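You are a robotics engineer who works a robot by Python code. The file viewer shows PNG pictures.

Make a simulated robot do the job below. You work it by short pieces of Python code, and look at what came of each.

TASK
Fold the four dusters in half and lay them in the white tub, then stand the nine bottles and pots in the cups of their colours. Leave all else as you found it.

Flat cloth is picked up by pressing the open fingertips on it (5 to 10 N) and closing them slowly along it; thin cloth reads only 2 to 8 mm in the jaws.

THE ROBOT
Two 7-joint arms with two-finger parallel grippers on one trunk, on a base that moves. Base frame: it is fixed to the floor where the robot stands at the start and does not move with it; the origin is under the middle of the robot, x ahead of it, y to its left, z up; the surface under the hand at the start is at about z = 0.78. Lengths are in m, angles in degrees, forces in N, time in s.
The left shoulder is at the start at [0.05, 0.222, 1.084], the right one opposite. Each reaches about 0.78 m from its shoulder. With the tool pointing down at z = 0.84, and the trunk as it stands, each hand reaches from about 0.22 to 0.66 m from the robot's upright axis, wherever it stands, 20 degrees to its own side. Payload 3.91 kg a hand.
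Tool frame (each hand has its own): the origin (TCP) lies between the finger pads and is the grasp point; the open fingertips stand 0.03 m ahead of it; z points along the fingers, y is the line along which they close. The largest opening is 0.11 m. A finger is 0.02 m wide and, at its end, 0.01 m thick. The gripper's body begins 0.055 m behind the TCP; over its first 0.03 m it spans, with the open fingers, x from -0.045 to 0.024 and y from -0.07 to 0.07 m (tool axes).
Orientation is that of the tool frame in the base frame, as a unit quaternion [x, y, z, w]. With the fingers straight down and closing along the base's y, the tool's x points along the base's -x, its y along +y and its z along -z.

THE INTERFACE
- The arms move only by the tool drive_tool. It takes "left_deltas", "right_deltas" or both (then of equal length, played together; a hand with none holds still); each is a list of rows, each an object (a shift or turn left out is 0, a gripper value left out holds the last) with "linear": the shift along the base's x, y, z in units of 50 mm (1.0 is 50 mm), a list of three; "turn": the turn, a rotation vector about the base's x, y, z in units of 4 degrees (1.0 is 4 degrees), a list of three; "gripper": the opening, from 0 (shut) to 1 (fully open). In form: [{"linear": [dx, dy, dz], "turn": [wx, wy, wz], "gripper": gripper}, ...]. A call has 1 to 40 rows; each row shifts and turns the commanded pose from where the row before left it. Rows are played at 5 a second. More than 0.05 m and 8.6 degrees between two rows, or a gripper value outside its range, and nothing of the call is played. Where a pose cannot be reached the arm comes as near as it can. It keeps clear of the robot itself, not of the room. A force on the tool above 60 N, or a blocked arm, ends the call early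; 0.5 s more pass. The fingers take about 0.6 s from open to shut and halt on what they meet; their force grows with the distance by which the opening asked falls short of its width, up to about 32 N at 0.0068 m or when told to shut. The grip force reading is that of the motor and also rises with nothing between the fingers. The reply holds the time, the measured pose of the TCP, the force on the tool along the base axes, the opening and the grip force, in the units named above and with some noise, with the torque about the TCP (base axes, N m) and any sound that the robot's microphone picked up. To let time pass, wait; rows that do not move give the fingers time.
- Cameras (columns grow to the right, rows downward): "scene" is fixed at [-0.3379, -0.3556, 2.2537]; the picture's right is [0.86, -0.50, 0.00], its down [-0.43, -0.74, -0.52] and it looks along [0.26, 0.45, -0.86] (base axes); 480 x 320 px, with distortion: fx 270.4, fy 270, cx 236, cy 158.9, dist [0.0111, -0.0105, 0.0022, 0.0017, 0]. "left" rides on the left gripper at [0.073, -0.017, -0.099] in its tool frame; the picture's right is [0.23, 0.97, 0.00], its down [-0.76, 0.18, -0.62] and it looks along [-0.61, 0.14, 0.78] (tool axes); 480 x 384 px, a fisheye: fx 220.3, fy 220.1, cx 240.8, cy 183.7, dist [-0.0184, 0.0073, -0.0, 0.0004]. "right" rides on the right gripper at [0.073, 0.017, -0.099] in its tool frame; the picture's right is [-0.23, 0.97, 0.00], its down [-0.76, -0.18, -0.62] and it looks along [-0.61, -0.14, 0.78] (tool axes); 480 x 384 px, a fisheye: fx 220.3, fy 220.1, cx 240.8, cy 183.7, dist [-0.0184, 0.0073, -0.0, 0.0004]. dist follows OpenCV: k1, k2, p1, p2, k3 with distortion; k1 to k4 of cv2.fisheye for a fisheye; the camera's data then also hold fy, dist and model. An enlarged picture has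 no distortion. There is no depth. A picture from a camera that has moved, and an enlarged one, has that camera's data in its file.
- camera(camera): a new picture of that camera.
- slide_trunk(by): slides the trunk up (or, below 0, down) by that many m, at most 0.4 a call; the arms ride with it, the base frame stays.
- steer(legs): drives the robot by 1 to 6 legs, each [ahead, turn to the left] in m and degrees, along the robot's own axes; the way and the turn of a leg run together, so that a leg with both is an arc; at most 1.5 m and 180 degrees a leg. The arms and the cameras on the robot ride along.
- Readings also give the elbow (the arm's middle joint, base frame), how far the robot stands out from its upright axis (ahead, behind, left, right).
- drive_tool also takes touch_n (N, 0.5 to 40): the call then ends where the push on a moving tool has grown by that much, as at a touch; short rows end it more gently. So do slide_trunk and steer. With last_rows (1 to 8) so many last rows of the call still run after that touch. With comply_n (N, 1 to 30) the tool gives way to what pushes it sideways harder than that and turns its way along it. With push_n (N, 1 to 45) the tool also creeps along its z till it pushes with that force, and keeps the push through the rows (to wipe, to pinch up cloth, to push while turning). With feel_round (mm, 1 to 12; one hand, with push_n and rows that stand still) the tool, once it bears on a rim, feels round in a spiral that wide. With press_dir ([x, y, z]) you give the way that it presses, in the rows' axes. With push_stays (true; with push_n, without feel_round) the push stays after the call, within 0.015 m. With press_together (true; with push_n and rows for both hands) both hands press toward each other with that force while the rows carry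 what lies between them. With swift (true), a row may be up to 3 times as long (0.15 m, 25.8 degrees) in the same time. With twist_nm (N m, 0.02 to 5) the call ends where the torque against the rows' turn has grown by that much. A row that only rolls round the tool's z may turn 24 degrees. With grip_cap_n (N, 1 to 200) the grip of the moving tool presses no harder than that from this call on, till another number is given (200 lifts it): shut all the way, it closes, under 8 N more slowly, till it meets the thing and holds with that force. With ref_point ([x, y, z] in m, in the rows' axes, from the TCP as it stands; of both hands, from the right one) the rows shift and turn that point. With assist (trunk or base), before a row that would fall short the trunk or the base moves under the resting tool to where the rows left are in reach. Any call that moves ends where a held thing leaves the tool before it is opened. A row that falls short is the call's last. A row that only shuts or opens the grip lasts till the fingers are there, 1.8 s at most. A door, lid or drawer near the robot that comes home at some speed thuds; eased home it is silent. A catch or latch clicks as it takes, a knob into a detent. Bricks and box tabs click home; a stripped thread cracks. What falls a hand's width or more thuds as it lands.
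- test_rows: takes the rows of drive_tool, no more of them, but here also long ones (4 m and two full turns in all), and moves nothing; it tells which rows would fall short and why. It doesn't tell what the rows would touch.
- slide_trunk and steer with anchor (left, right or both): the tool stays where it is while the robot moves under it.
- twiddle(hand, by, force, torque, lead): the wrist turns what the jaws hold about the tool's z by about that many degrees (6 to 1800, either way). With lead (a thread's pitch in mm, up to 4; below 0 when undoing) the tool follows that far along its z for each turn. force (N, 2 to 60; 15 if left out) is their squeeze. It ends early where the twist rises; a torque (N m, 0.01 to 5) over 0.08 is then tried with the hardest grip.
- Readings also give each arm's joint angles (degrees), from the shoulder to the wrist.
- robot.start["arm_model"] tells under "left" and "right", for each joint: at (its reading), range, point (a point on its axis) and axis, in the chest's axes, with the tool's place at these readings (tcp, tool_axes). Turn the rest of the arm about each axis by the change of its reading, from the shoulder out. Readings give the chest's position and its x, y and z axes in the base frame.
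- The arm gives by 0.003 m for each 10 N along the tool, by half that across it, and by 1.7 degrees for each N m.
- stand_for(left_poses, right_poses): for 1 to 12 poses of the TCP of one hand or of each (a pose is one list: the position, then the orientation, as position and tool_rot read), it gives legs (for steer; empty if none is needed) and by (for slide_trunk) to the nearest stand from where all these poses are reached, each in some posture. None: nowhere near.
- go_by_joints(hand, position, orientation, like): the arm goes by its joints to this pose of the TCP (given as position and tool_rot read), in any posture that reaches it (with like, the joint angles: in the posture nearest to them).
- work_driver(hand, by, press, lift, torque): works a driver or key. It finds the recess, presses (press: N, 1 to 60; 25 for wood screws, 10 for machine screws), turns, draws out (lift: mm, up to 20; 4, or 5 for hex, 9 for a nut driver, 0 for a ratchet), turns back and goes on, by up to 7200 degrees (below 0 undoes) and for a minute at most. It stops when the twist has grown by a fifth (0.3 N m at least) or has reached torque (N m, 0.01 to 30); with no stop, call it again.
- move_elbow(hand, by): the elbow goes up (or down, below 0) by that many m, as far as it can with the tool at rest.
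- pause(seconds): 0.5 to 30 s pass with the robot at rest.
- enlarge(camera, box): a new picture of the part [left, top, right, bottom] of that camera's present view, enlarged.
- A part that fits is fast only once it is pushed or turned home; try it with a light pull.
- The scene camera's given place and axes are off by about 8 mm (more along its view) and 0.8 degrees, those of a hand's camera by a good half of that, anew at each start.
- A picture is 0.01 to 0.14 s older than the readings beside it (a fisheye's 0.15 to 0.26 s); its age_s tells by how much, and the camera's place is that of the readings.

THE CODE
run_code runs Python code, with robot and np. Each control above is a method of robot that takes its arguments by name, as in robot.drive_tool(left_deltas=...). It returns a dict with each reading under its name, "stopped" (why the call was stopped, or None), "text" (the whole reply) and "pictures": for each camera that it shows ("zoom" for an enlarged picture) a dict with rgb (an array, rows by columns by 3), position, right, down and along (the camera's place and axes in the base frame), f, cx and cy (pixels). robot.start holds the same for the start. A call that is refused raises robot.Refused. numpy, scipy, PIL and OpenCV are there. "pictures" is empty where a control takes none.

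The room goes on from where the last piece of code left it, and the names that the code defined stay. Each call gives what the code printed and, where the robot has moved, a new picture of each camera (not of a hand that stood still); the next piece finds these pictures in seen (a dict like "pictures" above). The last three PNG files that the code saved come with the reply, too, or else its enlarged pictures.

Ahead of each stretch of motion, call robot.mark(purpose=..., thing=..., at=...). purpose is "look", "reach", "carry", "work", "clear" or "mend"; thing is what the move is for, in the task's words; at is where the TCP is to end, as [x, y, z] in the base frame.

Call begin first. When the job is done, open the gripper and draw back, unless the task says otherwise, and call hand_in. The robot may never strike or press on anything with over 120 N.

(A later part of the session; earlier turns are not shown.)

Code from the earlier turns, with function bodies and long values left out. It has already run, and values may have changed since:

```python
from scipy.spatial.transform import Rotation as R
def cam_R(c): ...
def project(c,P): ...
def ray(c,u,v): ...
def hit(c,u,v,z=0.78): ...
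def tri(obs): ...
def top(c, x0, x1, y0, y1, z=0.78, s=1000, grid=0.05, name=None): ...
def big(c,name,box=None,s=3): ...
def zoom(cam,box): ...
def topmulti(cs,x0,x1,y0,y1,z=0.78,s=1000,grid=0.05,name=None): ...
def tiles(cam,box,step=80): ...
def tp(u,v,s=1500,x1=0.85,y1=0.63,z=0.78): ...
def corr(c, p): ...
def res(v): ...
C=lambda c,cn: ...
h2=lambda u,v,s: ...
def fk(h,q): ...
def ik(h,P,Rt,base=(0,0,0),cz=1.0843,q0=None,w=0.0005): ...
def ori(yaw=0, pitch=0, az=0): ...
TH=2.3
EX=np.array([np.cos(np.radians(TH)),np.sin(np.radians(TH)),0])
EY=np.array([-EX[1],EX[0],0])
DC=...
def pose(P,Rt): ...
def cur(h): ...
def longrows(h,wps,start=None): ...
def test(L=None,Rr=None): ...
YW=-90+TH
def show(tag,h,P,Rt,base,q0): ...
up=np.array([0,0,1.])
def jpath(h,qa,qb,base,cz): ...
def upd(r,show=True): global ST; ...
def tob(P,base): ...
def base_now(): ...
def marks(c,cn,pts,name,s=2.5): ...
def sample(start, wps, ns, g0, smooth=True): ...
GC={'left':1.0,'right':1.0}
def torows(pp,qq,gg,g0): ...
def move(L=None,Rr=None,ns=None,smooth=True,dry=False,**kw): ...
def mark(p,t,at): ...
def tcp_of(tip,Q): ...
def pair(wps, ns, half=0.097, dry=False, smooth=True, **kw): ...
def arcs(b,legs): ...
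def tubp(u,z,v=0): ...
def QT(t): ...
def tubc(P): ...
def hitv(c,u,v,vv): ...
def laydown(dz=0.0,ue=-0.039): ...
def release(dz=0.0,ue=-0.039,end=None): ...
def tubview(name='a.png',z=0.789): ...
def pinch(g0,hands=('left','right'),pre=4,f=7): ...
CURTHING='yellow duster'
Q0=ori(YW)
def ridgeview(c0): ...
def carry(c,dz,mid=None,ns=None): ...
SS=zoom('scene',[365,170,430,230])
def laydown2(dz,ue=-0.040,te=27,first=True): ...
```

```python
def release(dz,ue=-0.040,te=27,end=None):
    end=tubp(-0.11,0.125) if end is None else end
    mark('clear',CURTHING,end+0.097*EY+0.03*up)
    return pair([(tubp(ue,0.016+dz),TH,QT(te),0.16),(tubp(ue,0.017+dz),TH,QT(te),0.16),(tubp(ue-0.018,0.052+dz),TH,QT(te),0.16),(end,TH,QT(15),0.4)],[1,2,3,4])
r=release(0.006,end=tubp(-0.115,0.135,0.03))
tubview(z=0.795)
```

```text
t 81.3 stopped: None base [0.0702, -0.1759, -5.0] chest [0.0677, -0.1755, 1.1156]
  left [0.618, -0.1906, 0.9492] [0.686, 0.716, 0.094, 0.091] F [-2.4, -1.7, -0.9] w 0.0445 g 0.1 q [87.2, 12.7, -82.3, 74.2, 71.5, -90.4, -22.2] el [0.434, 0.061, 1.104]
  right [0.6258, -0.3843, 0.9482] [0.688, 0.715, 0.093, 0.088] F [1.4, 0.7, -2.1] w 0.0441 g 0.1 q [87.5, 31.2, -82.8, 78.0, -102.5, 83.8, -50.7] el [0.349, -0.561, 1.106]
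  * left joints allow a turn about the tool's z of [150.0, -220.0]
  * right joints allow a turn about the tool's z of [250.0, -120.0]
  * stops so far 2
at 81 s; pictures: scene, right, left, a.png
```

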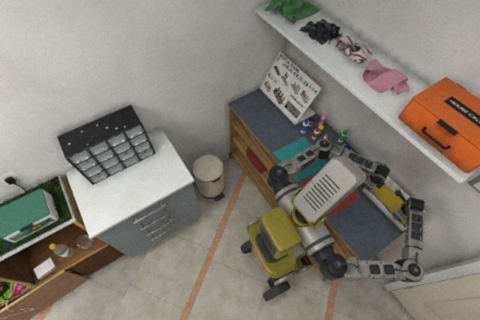

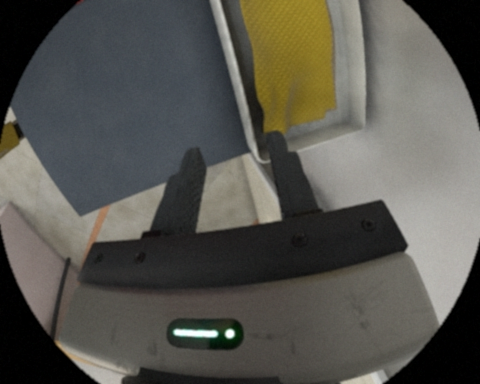

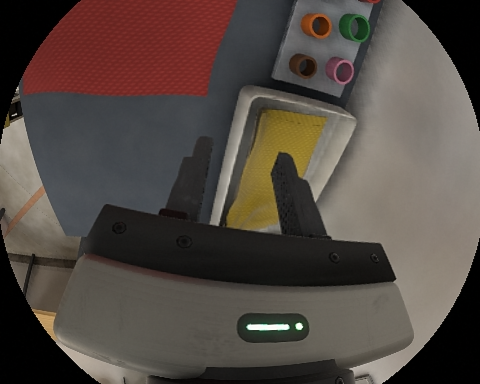

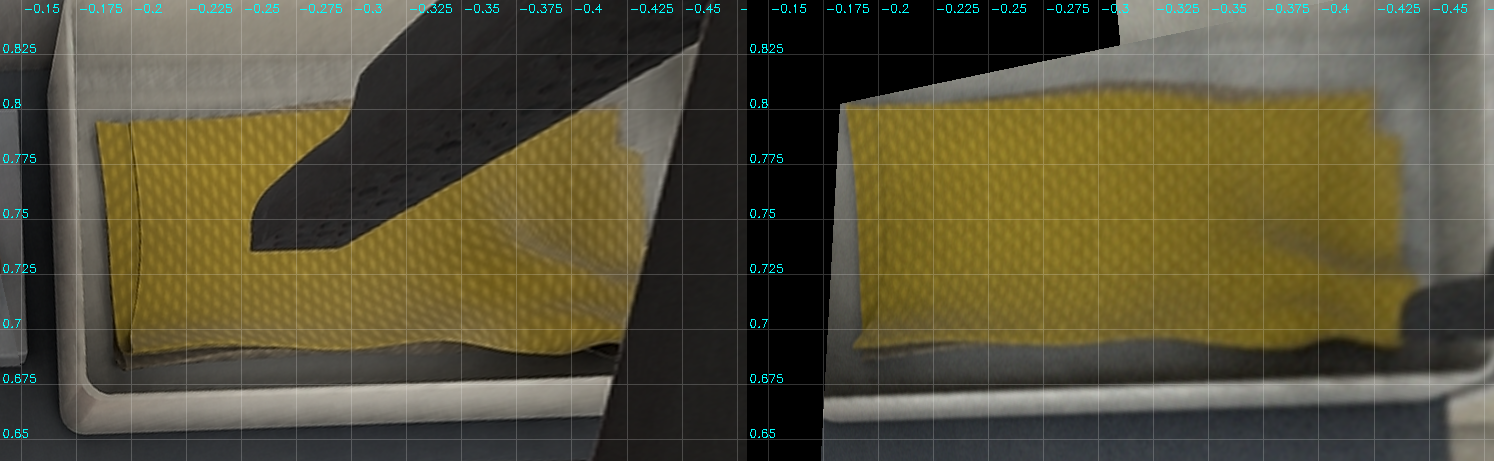

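```python
V12=dict(seen); RK7=zoom('left',[270,0,385,100])
YR=zoom('right',[240,50,345,150]); big(YR,'a.png',s=1.8); YS=zoom('scene',[368,178,420,228]); big(YS,'b.png',s=2.5); YL=zoom('left',[220,100,335,232]); big(YL,'c.png',s=1.8)
```

```text
at 81 s; pictures: a.png, b.png, c.png
```

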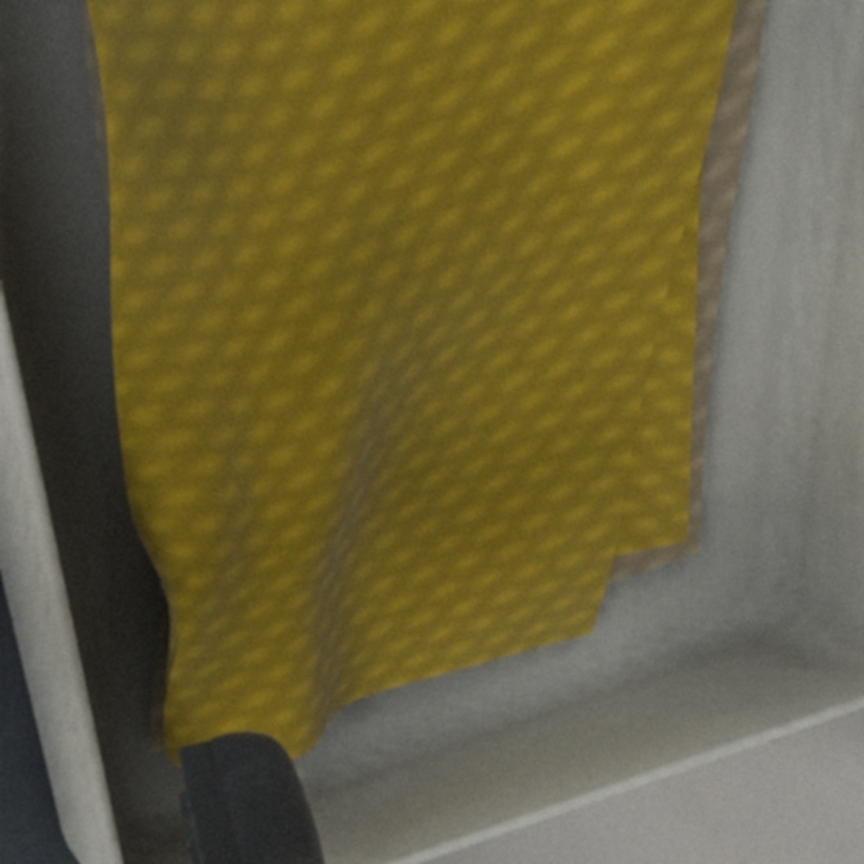

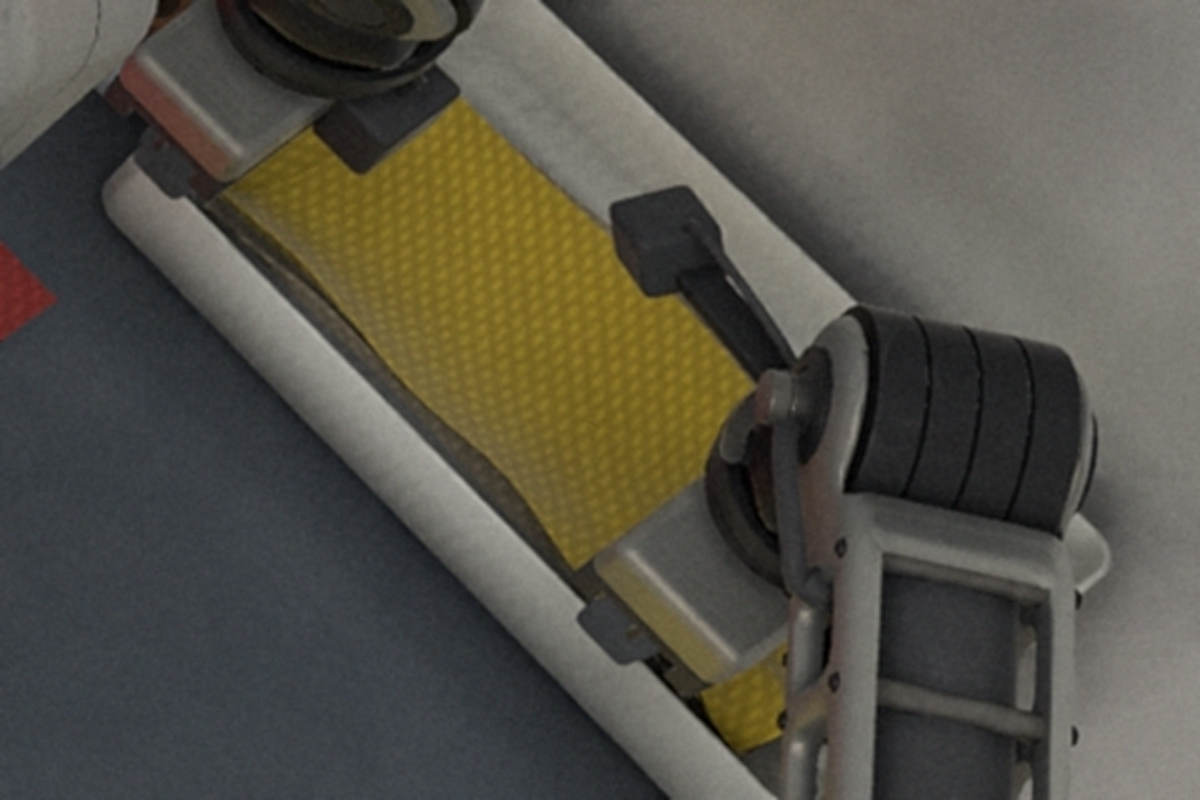

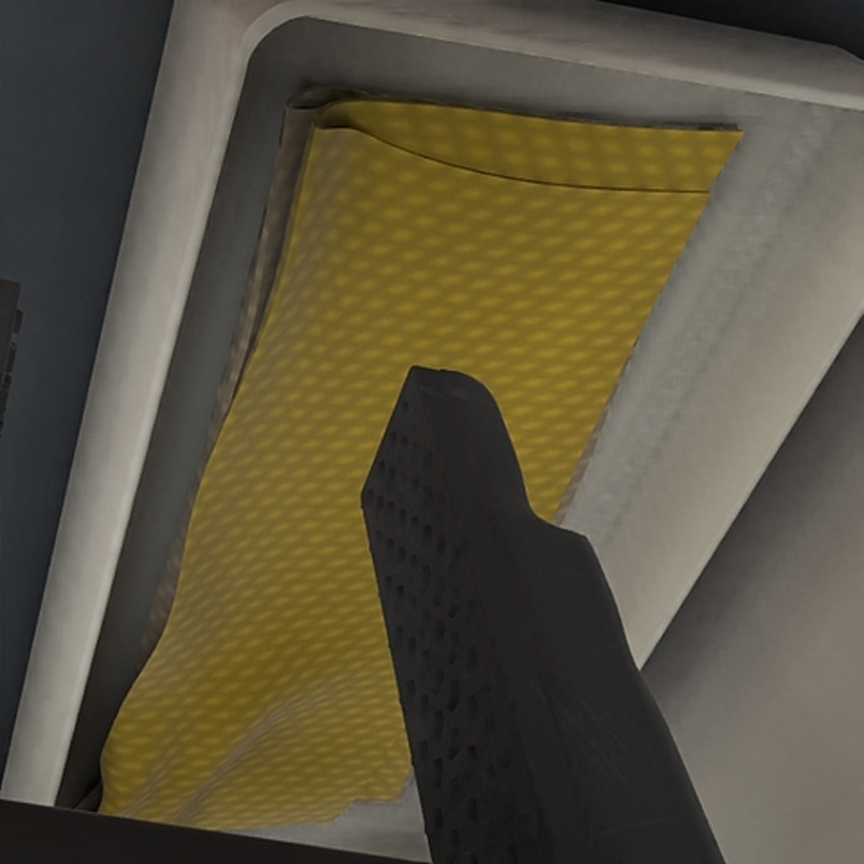

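```python
G0=0.50
def pinch(g0,hands=('left','right'),pre=4,f=7):
    rows=[{'linear':[0,0,0]} for _ in range(pre)]+[{'gripper':float(g)} for g in np.linspace(g0,0.04,7)[1:]]
    r=upd(robot.drive_tool(**{h+'_deltas':rows for h in hands},push_n=f))
    r=upd(robot.drive_tool(**{h+'_deltas':[{'gripper':0.0}] for h in hands}))
    for h in hands: GC[h]=0.0
    return r
CURTHING='red duster'; c=DC['red']
mark('reach',CURTHING,c+0.097*EY+0.03*up)
r=pair([(c+0.075*up+0.01*EX-0.015*EY,TH,Q0,G0),(c+0.008*up,TH,Q0,G0)],[7,4])
if r:
    V13={h:robot.camera(camera=h)['pictures'][h] for h in ('left','right')}
    RK8=zoom('right',[370,60,480,280])
    mark('work',CURTHING,c+0.097*EY+0.03*up); r=pinch(G0); ridgeview(c)
```

```text
Traceback (most recent call last):
  File "code42", line 11, in <module>
    r=pair([(c+0.075*up+0.01*EX-0.015*EY,TH,Q0,G0),(c+0.008*up,TH,Q0,G0)],[7,4])
  File "code26", line 14, in pair
    a[h+'_deltas']=torows(pp+off-qq.apply([0,0,0.03]),qq,gg,GC[h]); gl[h]=gg[-1]
                   ~~~~~~^^^^^^^^^^^^^^^^^^^^^^^^^^^^^^^^^^^^^^^^^
  File "code18", line 26, in torows
    assert np.linalg.norm(d)<=0.0499 and np.linalg.norm(w)<=8.55,(i,np.linalg.norm(d),np.linalg.norm(w))
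           ^^^^^^^^^^^^^^^^^^^^^^^^^^^^^^^^^^^^^^^^^^^^^^^^^^^^^
AssertionError: (1, np.float64(0.05084042395384643), np.float64(2.1476160003807885))
at 81 s; pictures: none, as the robot has not moved
```

```python
r=pair([(c+0.075*up+0.01*EX-0.015*EY,TH,Q0,G0),(c+0.008*up,TH,Q0,G0)],[9,4])
if r:
    V13={h:robot.camera(camera=h)['pictures'][h] for h in ('left','right')}
    mark('work',CURTHING,c+0.097*EY+0.03*up); r=pinch(G0); ridgeview(c)
```

```text
t 84.4 stopped: None base [0.0702, -0.1758, -5.0] chest [0.0675, -0.1754, 1.1147]
  left [0.4885, 0.0264, 0.8169] [0.692, 0.722, 0.001, 0.001] F [-0.2, -0.8, 0.3] w 0.0545 g 0.1 q [69.6, 56.3, -85.8, 110.2, 74.8, -81.9, -27.9] el [0.328, 0.262, 1.053]
  right [0.4961, -0.1674, 0.818] [0.694, 0.72, 0.0, 0.001] F [1.6, -0.4, -0.8] w 0.0541 g 0.1 q [75.3, 4.8, -91.6, 80.1, -104.1, 84.9, -21.0] el [0.385, -0.432, 1.039]
  * left joints allow a turn about the tool's z of [140.0, -200.0]
  * right joints allow a turn about the tool's z of [200.0, -150.0]
  * stops so far 2
t 87.9 stopped: None base [0.0702, -0.1758, -5.0] chest [0.0668, -0.1756, 1.1147]
  left [0.4889, 0.0263, 0.8115] [0.693, 0.721, 0.002, 0.002] F [-2.7, -0.2, 7.5] w 0.0032 g 0.1 q [68.8, 56.1, -85.9, 109.8, 74.0, -81.2, -28.1] el [0.328, 0.261, 1.05]
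  right [0.4964, -0.167, 0.8119] [0.694, 0.72, 0.001, 0.002] F [2.2, 0.3, 5.8] w 0.0047 g 0.0 q [74.8, 4.6, -92.0, 79.5, -104.6, 84.1, -21.2] el [0.384, -0.43, 1.036]
  * left_mean force [-3.08, -0.41, 5.38]
  * right_mean force [0.83, -0.08, 5.9]
  * left joints allow a turn about the tool's z of [140.0, -200.0]
  * right joints allow a turn about the tool's z of [200.0, -150.0]
  * stops so far 2
t 88.6 stopped: None base [0.0702, -0.1758, -5.0] chest [0.0667, -0.1757, 1.1147]
  left [0.4891, 0.0263, 0.8115] [0.692, 0.722, 0.001, -0.001] F [-2.6, -0.7, 9.4] w 0.0025 g 32.2 q [68.8, 55.9, -85.9, 109.4, 74.3, -81.4, -28.2] el [0.329, 0.261, 1.05]
  right [0.4963, -0.167, 0.8119] [0.694, 0.72, 0.002, 0.003] F [0.5, -0.5, 6.0] w 0.0023 g 32.9 q [74.8, 4.6, -92.1, 79.6, -104.7, 84.1, -21.1] el [0.384, -0.431, 1.036]
  * left_mean force [-2.96, -0.14, 7.84]
  * right_mean force [1.29, -0.21, 5.74]
  * left joints allow a turn about the tool's z of [140.0, -200.0]
  * right joints allow a turn about the tool's z of [200.0, -150.0]
  * stops so far 2
at 89 s; pictures: scene, right, left, a.png
```

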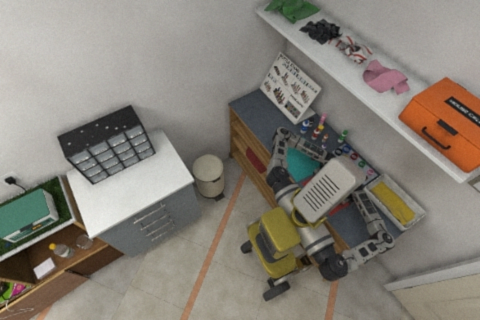

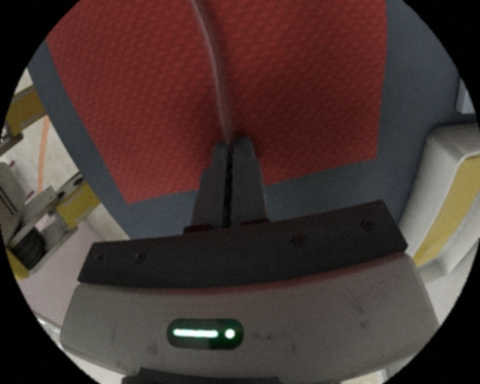

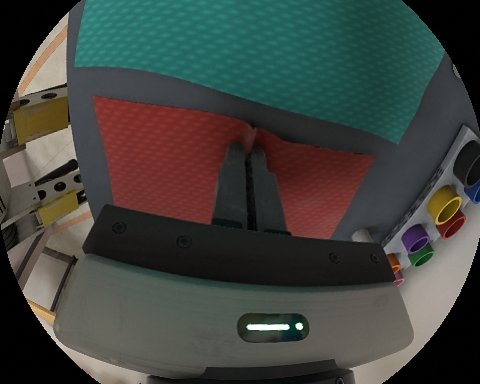

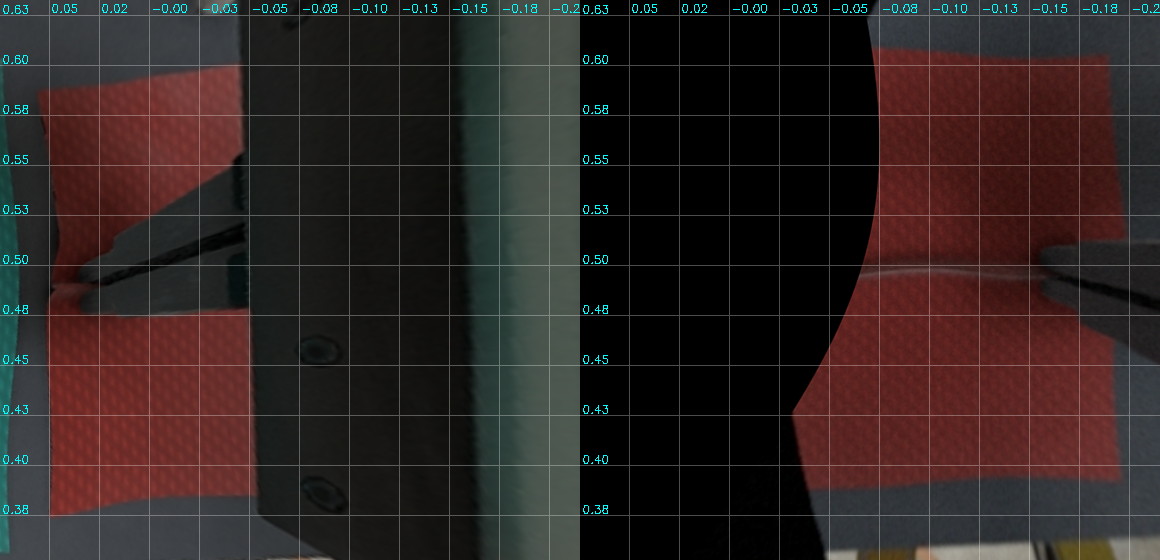

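```python
def carry2(c,dz,mid,ns):
    mark('carry',CURTHING,tubp(-0.04,0.045,0.097))
    w=[(c+0.02*up,TH,Q0),(c+0.125*up,TH,Q0)]+mid+[(tubp(-0.085,0.185,0.006),TH,QT(28)),(tubp(0.02,0.168+dz/2),TH,QT(46)),(tubp(0.06,0.127+dz),TH,QT(53))]
    return pair(w,ns,half=0.0962)
r=carry2(c,0.012,[(np.array([0.55,-0.22,0.965]),TH,QT(10))],[2,5,6,5,5,4])
```

```text
t 94.4 stopped: None base [0.0702, -0.1758, -5.0] chest [0.0675, -0.1754, 1.1127]
  left [0.7778, -0.2145, 0.9379] [0.62, 0.645, 0.322, 0.309] F [-2.3, -2.7, -0.9] w 0.0025 g 32.0 q [84.7, -1.4, -93.6, 43.9, 39.3, -57.0, -19.0] el [0.429, -0.012, 1.084]
  right [0.7867, -0.4072, 0.9378] [0.62, 0.647, 0.318, 0.309] F [-0.3, -1.0, 0.7] w 0.0023 g 31.7 q [79.6, 22.0, -80.7, 53.2, -129.1, 41.8, -53.9] el [0.368, -0.519, 1.065]
  * left joints allow a turn about the tool's z of [160.0, -230.0]
  * right joints allow a turn about the tool's z of [250.0, -130.0]
  * stops so far 2
at 95 s; pictures: scene, right, left
```

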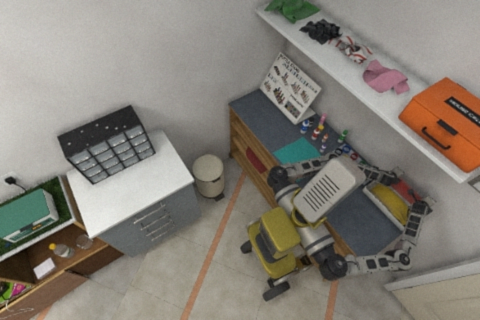

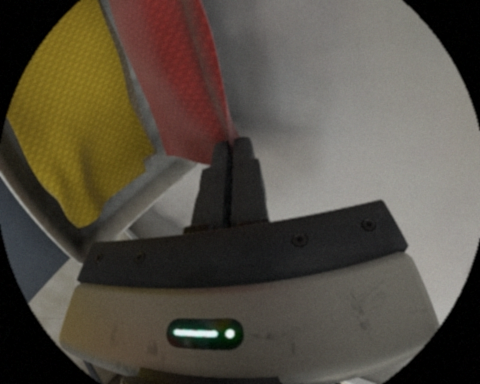

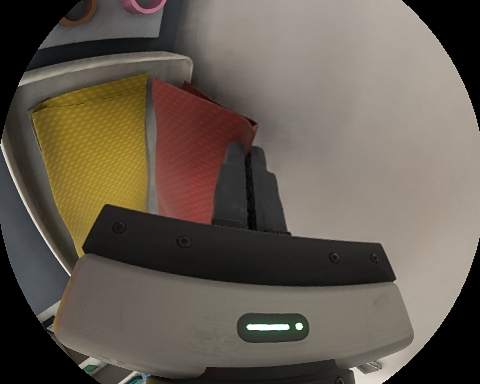

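```python
cl=C(seen['left'],'left'); print(hitv(cl,152,79,0.122),hitv(cl,184,81,0.124))
def laydown3(z0,ze,ue=-0.044,te=30):
    w=[(tubp(0.056,z0),TH,QT(52)),(tubp(0.027,z0-0.012),TH,QT(46)),(tubp(-0.009,ze+0.047),TH,QT(40)),(tubp(ue+0.010,ze+0.021),TH,QT(34)),(tubp(ue,ze),TH,QT(te))]
    return pair(w,[3,3,3,3,3],half=0.0962)
r=laydown3(0.114,0.031)
big(zoom('left',[200,90,340,215]),'b.png',s=1.5); big(zoom('right',[165,20,340,180]),'c.png',s=1.5)
```

```text
[0.058 0.122 0.022] [0.076 0.124 0.048]
t 101.1 stopped: None base [0.0702, -0.1758, -5.0] chest [0.0676, -0.1753, 1.1148]
  left [0.6837, -0.2181, 0.8407] [0.669, 0.696, 0.185, 0.182] F [-1.0, -2.7, 1.4] w 0.0025 g 31.7 q [78.1, 3.6, -92.3, 57.2, 53.3, -68.1, -20.4] el [0.427, 0.014, 1.053]
  right [0.6902, -0.4116, 0.8413] [0.67, 0.696, 0.186, 0.178] F [1.2, -0.8, 0.2] w 0.0023 g 32.1 q [74.1, 29.5, -83.5, 67.3, -119.4, 58.2, -53.7] el [0.344, -0.553, 1.043]
  * left joints allow a turn about the tool's z of [160.0, -230.0]
  * right joints allow a turn about the tool's z of [250.0, -120.0]
  * stops so far 2
at 103 s; pictures: scene, right, left, b.png, c.png
```

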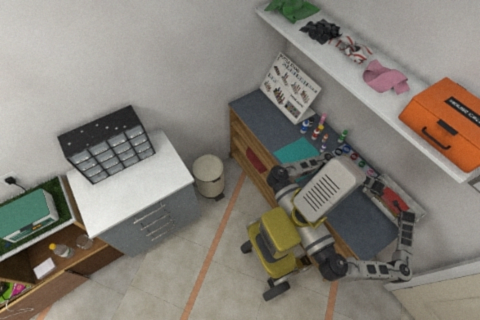

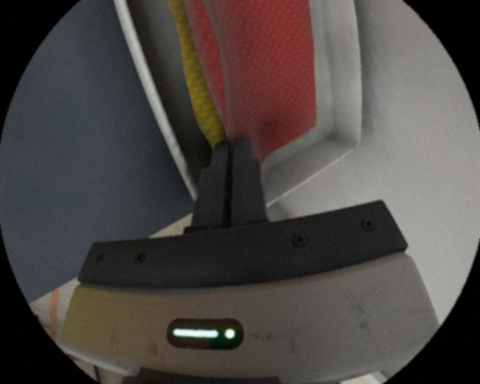

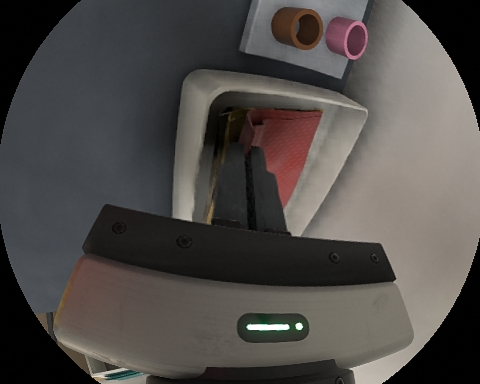

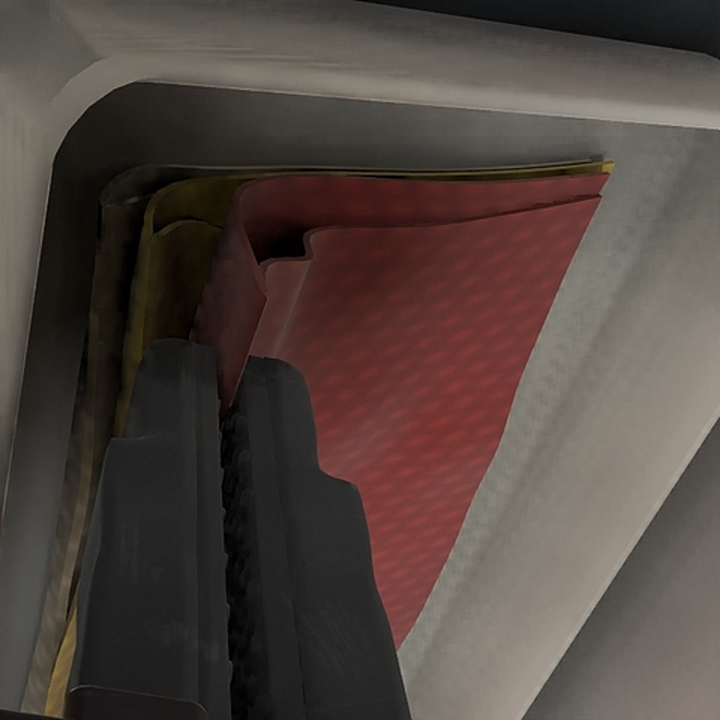

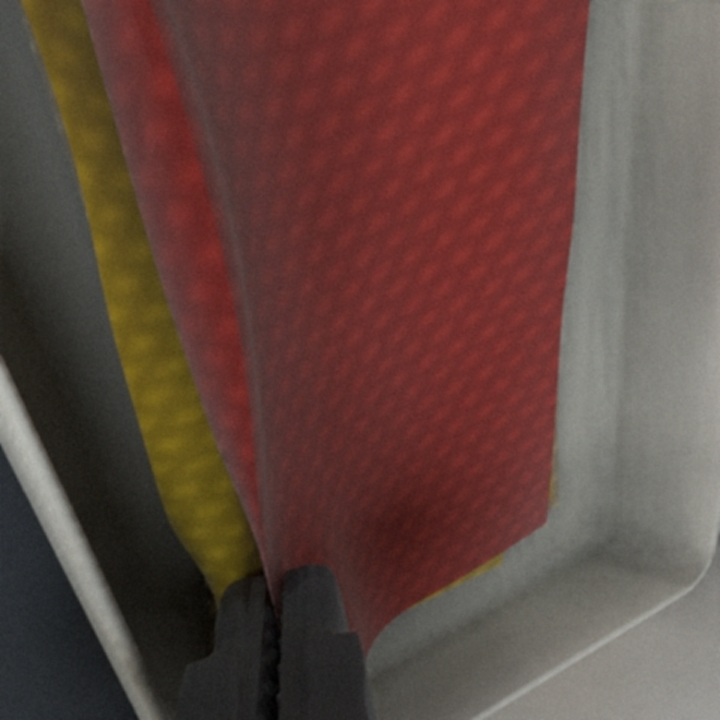

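```python
def release3(ue,ze,te,end,first=0,qe=None):
    b=np.array([-np.sin(np.radians(te-6)),np.cos(np.radians(te-6))])
    w=[(tubp(ue,ze),TH,QT(te),0.14),(tubp(ue,ze+0.001),TH,QT(te),0.14),(tubp(ue+0.04*b[0],ze+0.04*b[1]),TH,QT(te),0.14),(end,TH,qe or QT(25),0.4)]
    ns=[1,2,3,5]
    if first: w=[(tubp(ue,ze),TH,QT(te))]+w; ns=[first]+ns
    mark('clear',CURTHING,end+0.097*EY+0.03*up)
    return pair(w,ns,half=0.0962)
r=release3(-0.043,0.049,52,tubp(-0.14,0.15,0.02),first=4)
tubview(z=0.80)
```

```text
t 107.3 stopped: None base [0.0702, -0.1758, -5.0] chest [0.0676, -0.1754, 1.1145]
  left [0.5877, -0.2028, 0.9621] [0.678, 0.703, 0.156, 0.148] F [-1.5, -0.3, -3.2] w 0.0439 g 0.0 q [88.9, 14.7, -84.9, 88.8, 64.3, -90.8, -10.0] el [0.434, 0.072, 1.111]
  right [0.5961, -0.3947, 0.9608] [0.677, 0.703, 0.156, 0.151] F [2.5, -0.5, -0.4] w 0.0443 g 0.0 q [85.2, 41.5, -80.0, 97.0, -111.4, 80.2, -41.9] el [0.316, -0.604, 1.098]
  * left joints allow a turn about the tool's z of [160.0, -210.0]
  * right joints allow a turn about the tool's z of [250.0, -130.0]
  * stops so far 2
at 107 s; pictures: scene, right, left, a.png
```

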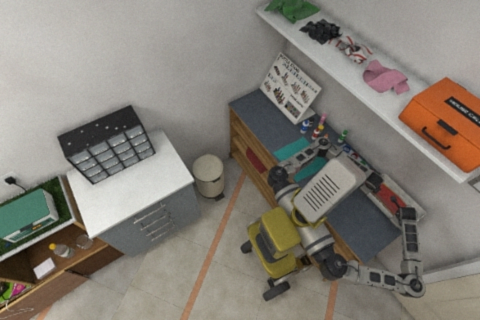

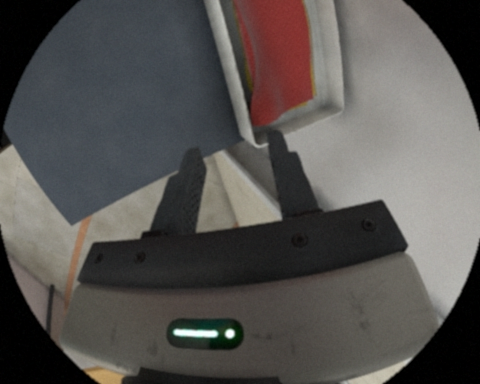

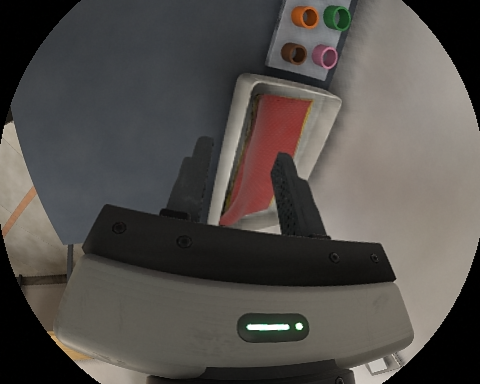

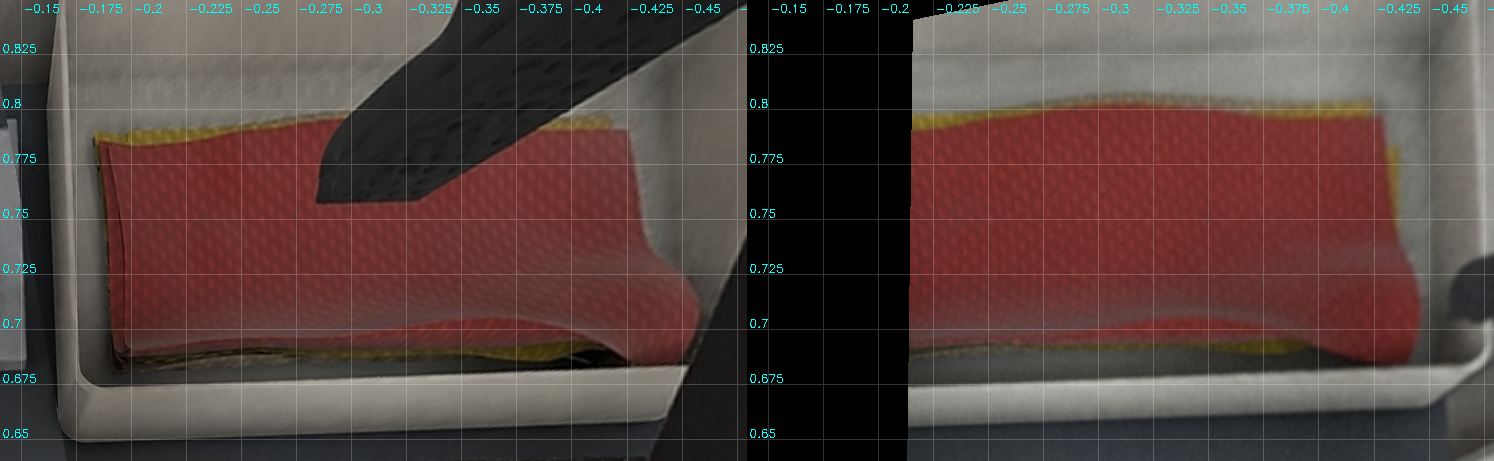

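```python
V14=dict(seen); RK9=zoom('left',[262,0,365,85])
YR=zoom('right',[225,10,345,150]); big(YR,'a.png',s=1.8); YS=zoom('scene',[368,178,420,228]); big(YS,'b.png',s=2.5); YL=zoom('left',[205,85,330,232]); big(YL,'c.png',s=1.8)
```

```text
at 107 s; pictures: a.png, b.png, c.png
```

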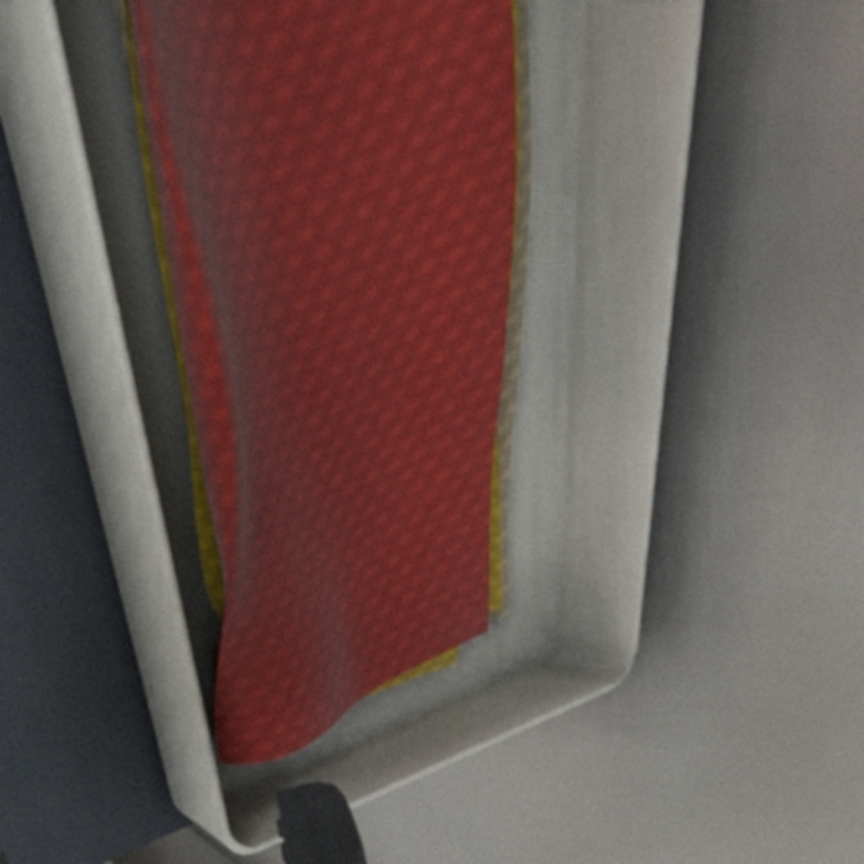

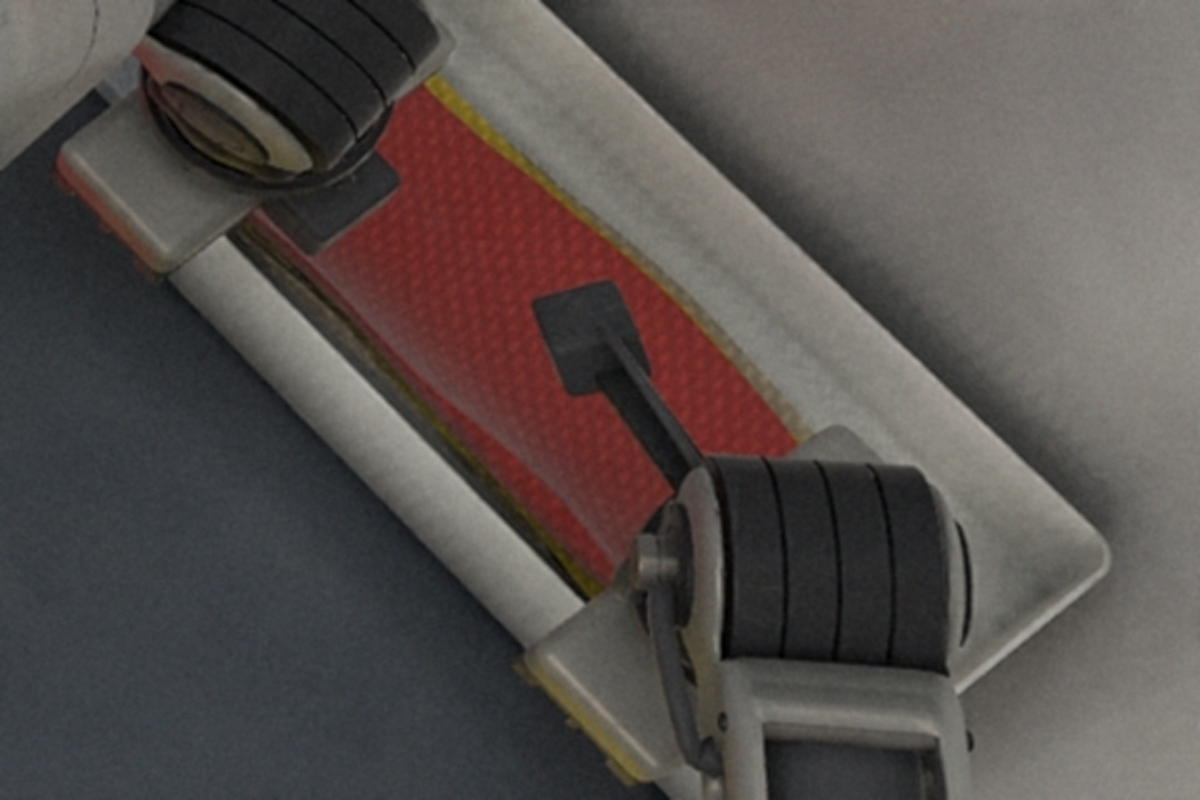

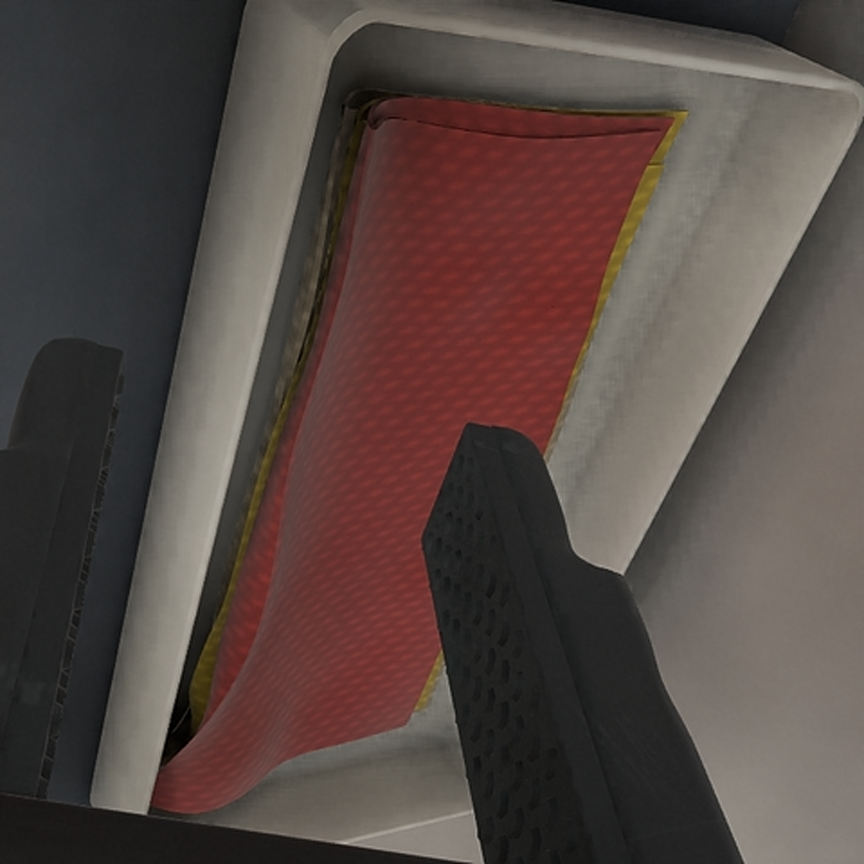

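```python
CURTHING='teal duster'; c=DC['teal']
mark('reach',CURTHING,c+0.097*EY+0.03*up)
r=upd(robot.steer(legs=[[0,30]])); print(base_now())
V15=dict(seen)
pair([(c+0.10*up+0.01*EX-0.03*EY,TH,Q0,G0),(c+0.008*up,TH,Q0,G0)],[8,5],dry=True)
```

```text
t 109.4 stopped: None base [0.067, -0.1739, 25.4] chest [0.0676, -0.1753, 1.1145]
  left [0.532, 0.0615, 0.9615] [0.472, 0.855, 0.19, 0.103] F [0.5, -2.9, -0.6] w 0.0439 g 0.0 q [88.8, 14.6, -84.9, 88.6, 64.2, -90.8, -10.1] el [0.261, 0.222, 1.11]
  right [0.6349, -0.1004, 0.9607] [0.471, 0.855, 0.19, 0.106] F [1.9, 1.3, -0.2] w 0.0443 g 0.2 q [85.1, 41.4, -80.0, 96.9, -111.5, 80.3, -41.9] el [0.497, -0.421, 1.098]
  * stops so far 2
(0.0676, -0.1753, np.float64(24.96843220274682))
TEST: every row is in reach
at 109 s; pictures: scene, right, left
```

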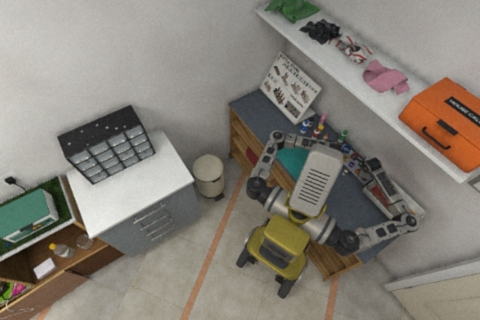

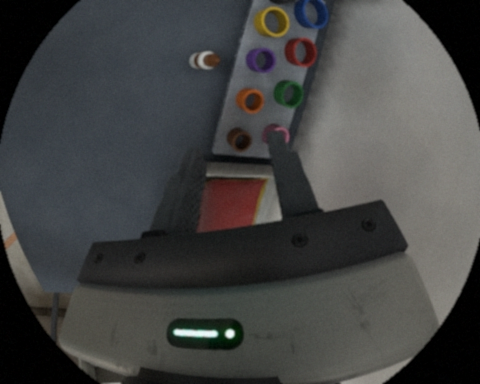

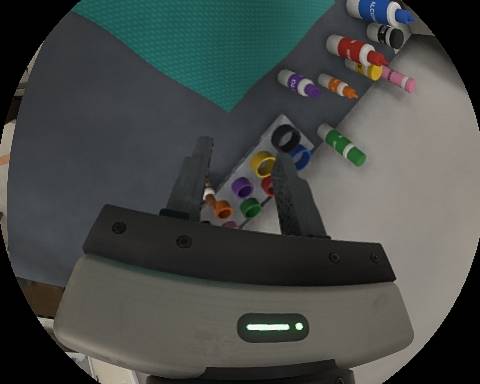

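```python
RK10=zoom('right',[185,0,335,160]); RK11=zoom('right',[235,0,335,80]); RK12=zoom('right',[215,70,310,160])
BL4=zoom('left',[320,0,425,100]); BL5=zoom('left',[270,60,375,175]); RK13=zoom('left',[200,110,320,228])
r=pair([(c+0.10*up+0.01*EX-0.03*EY,TH,Q0,G0),(c+0.008*up,TH,Q0,G0)],[8,5])
if r:
    V16={h:robot.camera(camera=h)['pictures'][h] for h in ('left','right')}
    mark('work',CURTHING,c+0.097*EY+0.03*up); r=pinch(G0); ridgeview(c)
```

```text
t 112.5 stopped: None base [0.067, -0.1739, 25.4] chest [0.0675, -0.1755, 1.1147]
  left [0.478, 0.2933, 0.8175] [0.694, 0.72, -0.001, -0.001] F [-1.8, -0.3, 1.9] w 0.054 g 0.1 q [75.4, 31.3, -83.8, 57.6, 80.3, -82.3, -86.6] el [0.193, 0.28, 1.05]
  right [0.4859, 0.1003, 0.8176] [0.693, 0.721, 0.0, 0.0] F [1.9, -0.9, -2.1] w 0.0553 g 0.1 q [74.4, -7.7, -85.9, 51.3, -106.0, 85.2, -8.2] el [0.437, -0.183, 1.037]
  * left joints allow a turn about the tool's z of [80.0, -260.0]
  * right joints allow a turn about the tool's z of [180.0, -160.0]
  * stops so far 2
t 115.7 stopped: stopped in row 10 (right hand): the held thing left the tool; the commanded pose is now the measured one base [0.067, -0.174, 25.4] chest [0.0672, -0.1758, 1.1145]
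  left [0.4787, 0.2939, 0.8115] [0.693, 0.721, 0.001, 0.0] F [-1.4, -5.2, 1.3] w 0.0036 g 0.1 q [74.7, 31.0, -83.6, 56.9, 79.7, -81.6, -86.8] el [0.194, 0.279, 1.047]
  right [0.4864, 0.1014, 0.812] [0.692, 0.722, 0.002, -0.001] F [-0.8, -1.0, 1.9] w 0.0049 g 0.9 q [73.9, -8.0, -86.1, 50.3, -106.2, 84.2, -8.9] el [0.435, -0.182, 1.035]
  * left_mean force [-1.39, -2.04, 4.17]
  * right_mean force [1.04, 0.31, 5.51]
  * left joints allow a turn about the tool's z of [80.0, -260.0]
  * right joints allow a turn about the tool's z of [180.0, -160.0]
  * stops so far 2
  * stopped in row 10 (right hand) the held thing left the tool; the commanded pose is now the measured one
t 116.3 stopped: None base [0.067, -0.1739, 25.4] chest [0.0674, -0.1756, 1.1147]
  left [0.4786, 0.2937, 0.8115] [0.693, 0.721, 0.002, -0.001] F [-0.7, -3.2, 1.4] w 0.0025 g 31.6 q [74.7, 31.0, -83.6, 57.1, 79.6, -81.6, -86.6] el [0.194, 0.279, 1.047]
  right [0.4864, 0.1015, 0.8121] [0.692, 0.722, 0.002, -0.001] F [-0.5, 0.0, 1.5] w 0.0023 g 32.1 q [73.9, -8.0, -86.2, 50.5, -106.2, 84.2, -8.8] el [0.436, -0.182, 1.035]
  * left_mean force [-1.08, -3.21, 1.11]
  * right_mean force [-0.49, -0.4, 1.63]
  * left joints allow a turn about the tool's z of [80.0, -260.0]
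  * right joints allow a turn about the tool's z of [180.0, -160.0]
  * stops so far 2
at 116 s; pictures: scene, right, left, a.png
```

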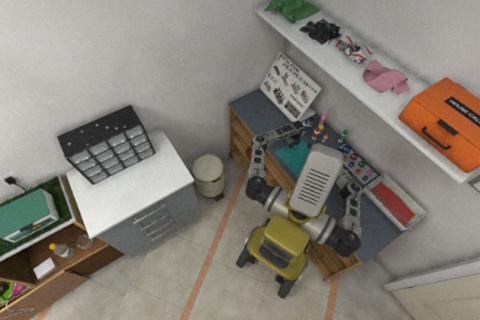

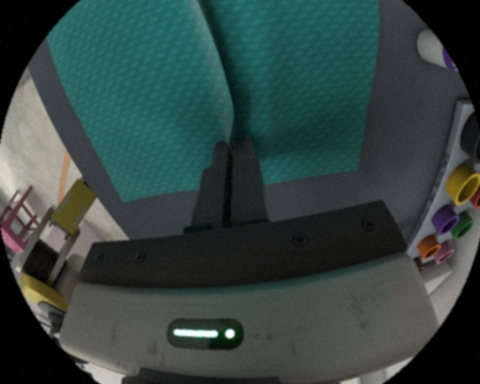

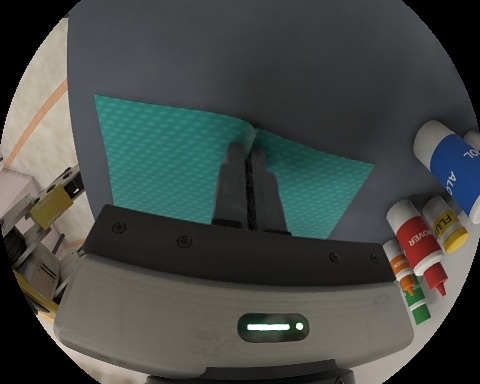

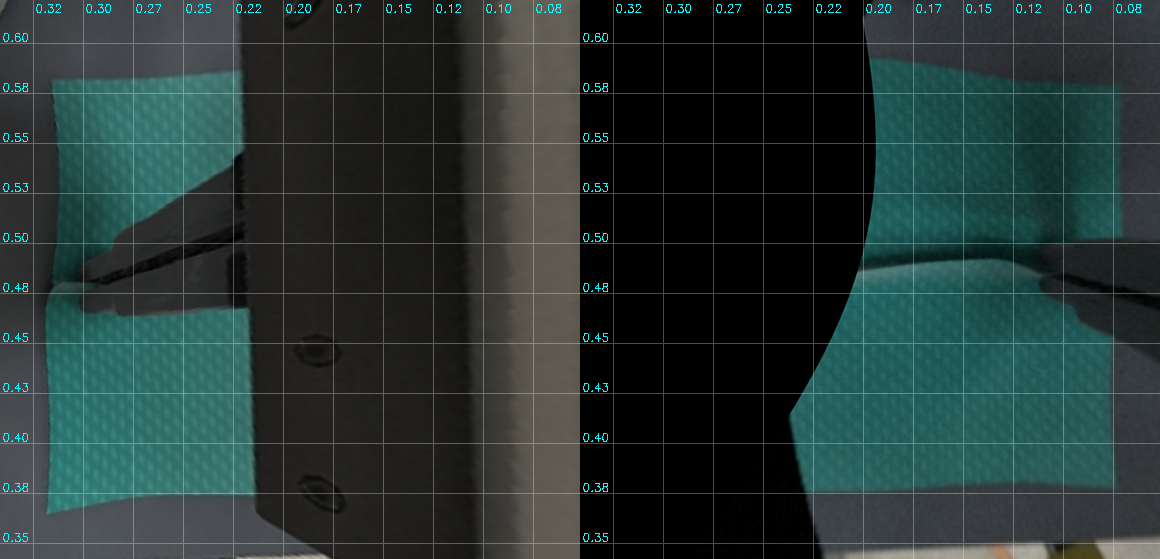

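```python
BL6=zoom('left',[375,110,480,330])
b=base_now(); o=np.array([b[0],b[1],0])
pm=o+R.from_euler('z',30,degrees=True).apply(np.array([0.53,-0.19,0.965])-o)
mark('carry',CURTHING,tubp(-0.04,0.07,0.097))
r=pair([(c+0.02*up,TH,Q0),(c+0.125*up,TH,Q0),(pm,TH+25,ori(YW+25,10,TH+25))],[2,5,7],half=0.0962)
```

```text
t 119.6 stopped: None base [0.067, -0.1739, 25.4] chest [0.0675, -0.175, 1.1142]
  left [0.4263, 0.1263, 0.9936] [0.519, 0.85, 0.072, 0.047] F [1.1, -2.4, -1.2] w 0.0025 g 31.4 q [88.9, 35.1, -76.0, 104.8, 83.1, -99.7, -19.8] el [0.184, 0.296, 1.114]
  right [0.5149, -0.0448, 0.9936] [0.52, 0.85, 0.075, 0.042] F [0.4, 1.2, -0.8] w 0.0023 g 32.2 q [89.2, 26.0, -76.5, 98.7, -97.9, 99.3, -21.1] el [0.505, -0.342, 1.115]
  * left joints allow a turn about the tool's z of [150.0, -190.0]
  * right joints allow a turn about the tool's z of [190.0, -150.0]
  * stops so far 2
at 120 s; pictures: scene, right, left, 246_zoom.png
```

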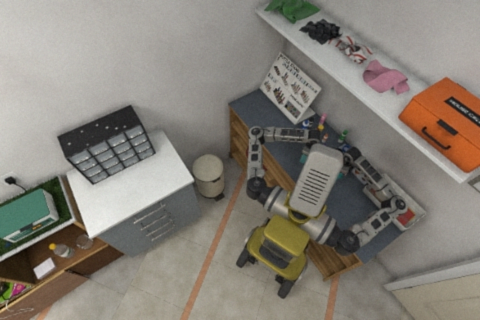

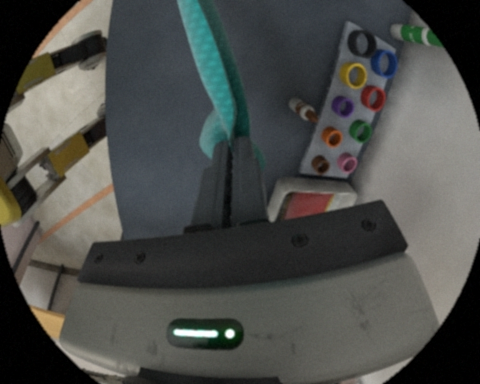

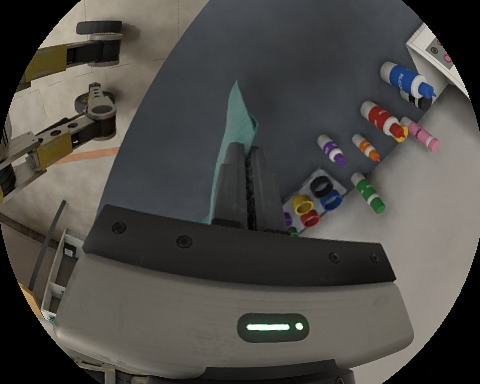

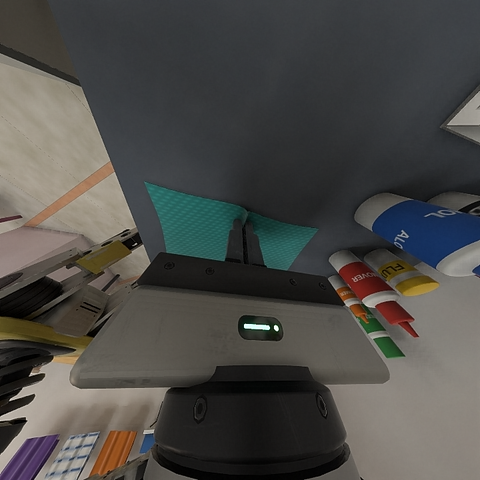

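```python
V17=dict(seen); RK14=zoom('right',[285,15,405,180]); BL7=zoom('left',[355,55,445,165]); BL8=zoom('left',[310,125,395,220])
r=upd(robot.steer(legs=[[0,-30]])); print(base_now())
r=pair([(tubp(-0.085,0.19,0.012),TH,QT(28)),(tubp(0.02,0.175),TH,QT(46)),(tubp(0.068,0.138),TH,QT(56))],[6,5,4],half=0.0962)
```

```text
t 123.3 stopped: None base [0.0664, -0.1744, -4.8] chest [0.0676, -0.1756, 1.1142]
  left [0.5295, -0.093, 0.9933] [0.721, 0.688, 0.057, 0.065] F [-2.5, -1.8, -1.0] w 0.0025 g 32.2 q [88.8, 35.2, -75.9, 104.7, 83.1, -99.6, -19.9] el [0.404, 0.175, 1.114]
  right [0.5203, -0.2854, 0.9933] [0.722, 0.686, 0.061, 0.06] F [0.8, 0.2, -1.2] w 0.0023 g 32.3 q [89.2, 25.9, -76.5, 98.6, -98.0, 99.4, -21.0] el [0.364, -0.537, 1.115]
  * stops so far 2
(0.0676, -0.1756, np.float64(-4.956339774194202))
t 127.4 stopped: None base [0.0664, -0.1744, -4.8] chest [0.0675, -0.1755, 1.1127]
  left [0.7848, -0.215, 0.9384] [0.612, 0.637, 0.339, 0.323] F [-1.6, -3.7, 0.7] w 0.0025 g 32.1 q [84.1, -2.6, -94.3, 41.8, 36.0, -55.0, -17.2] el [0.427, -0.017, 1.081]
  right [0.7925, -0.4061, 0.9386] [0.613, 0.637, 0.337, 0.324] F [0.9, 0.3, 0.3] w 0.0023 g 32.0 q [77.7, 21.8, -78.2, 53.1, -134.0, 39.4, -52.0] el [0.367, -0.517, 1.056]
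  * left joints allow a turn about the tool's z of [170.0, -220.0]
  * right joints allow a turn about the tool's z of [250.0, -150.0]
  * stops so far 2
at 128 s; pictures: scene, right, left, 250_zoom.png, 251_zoom.png, 252_zoom.png
```

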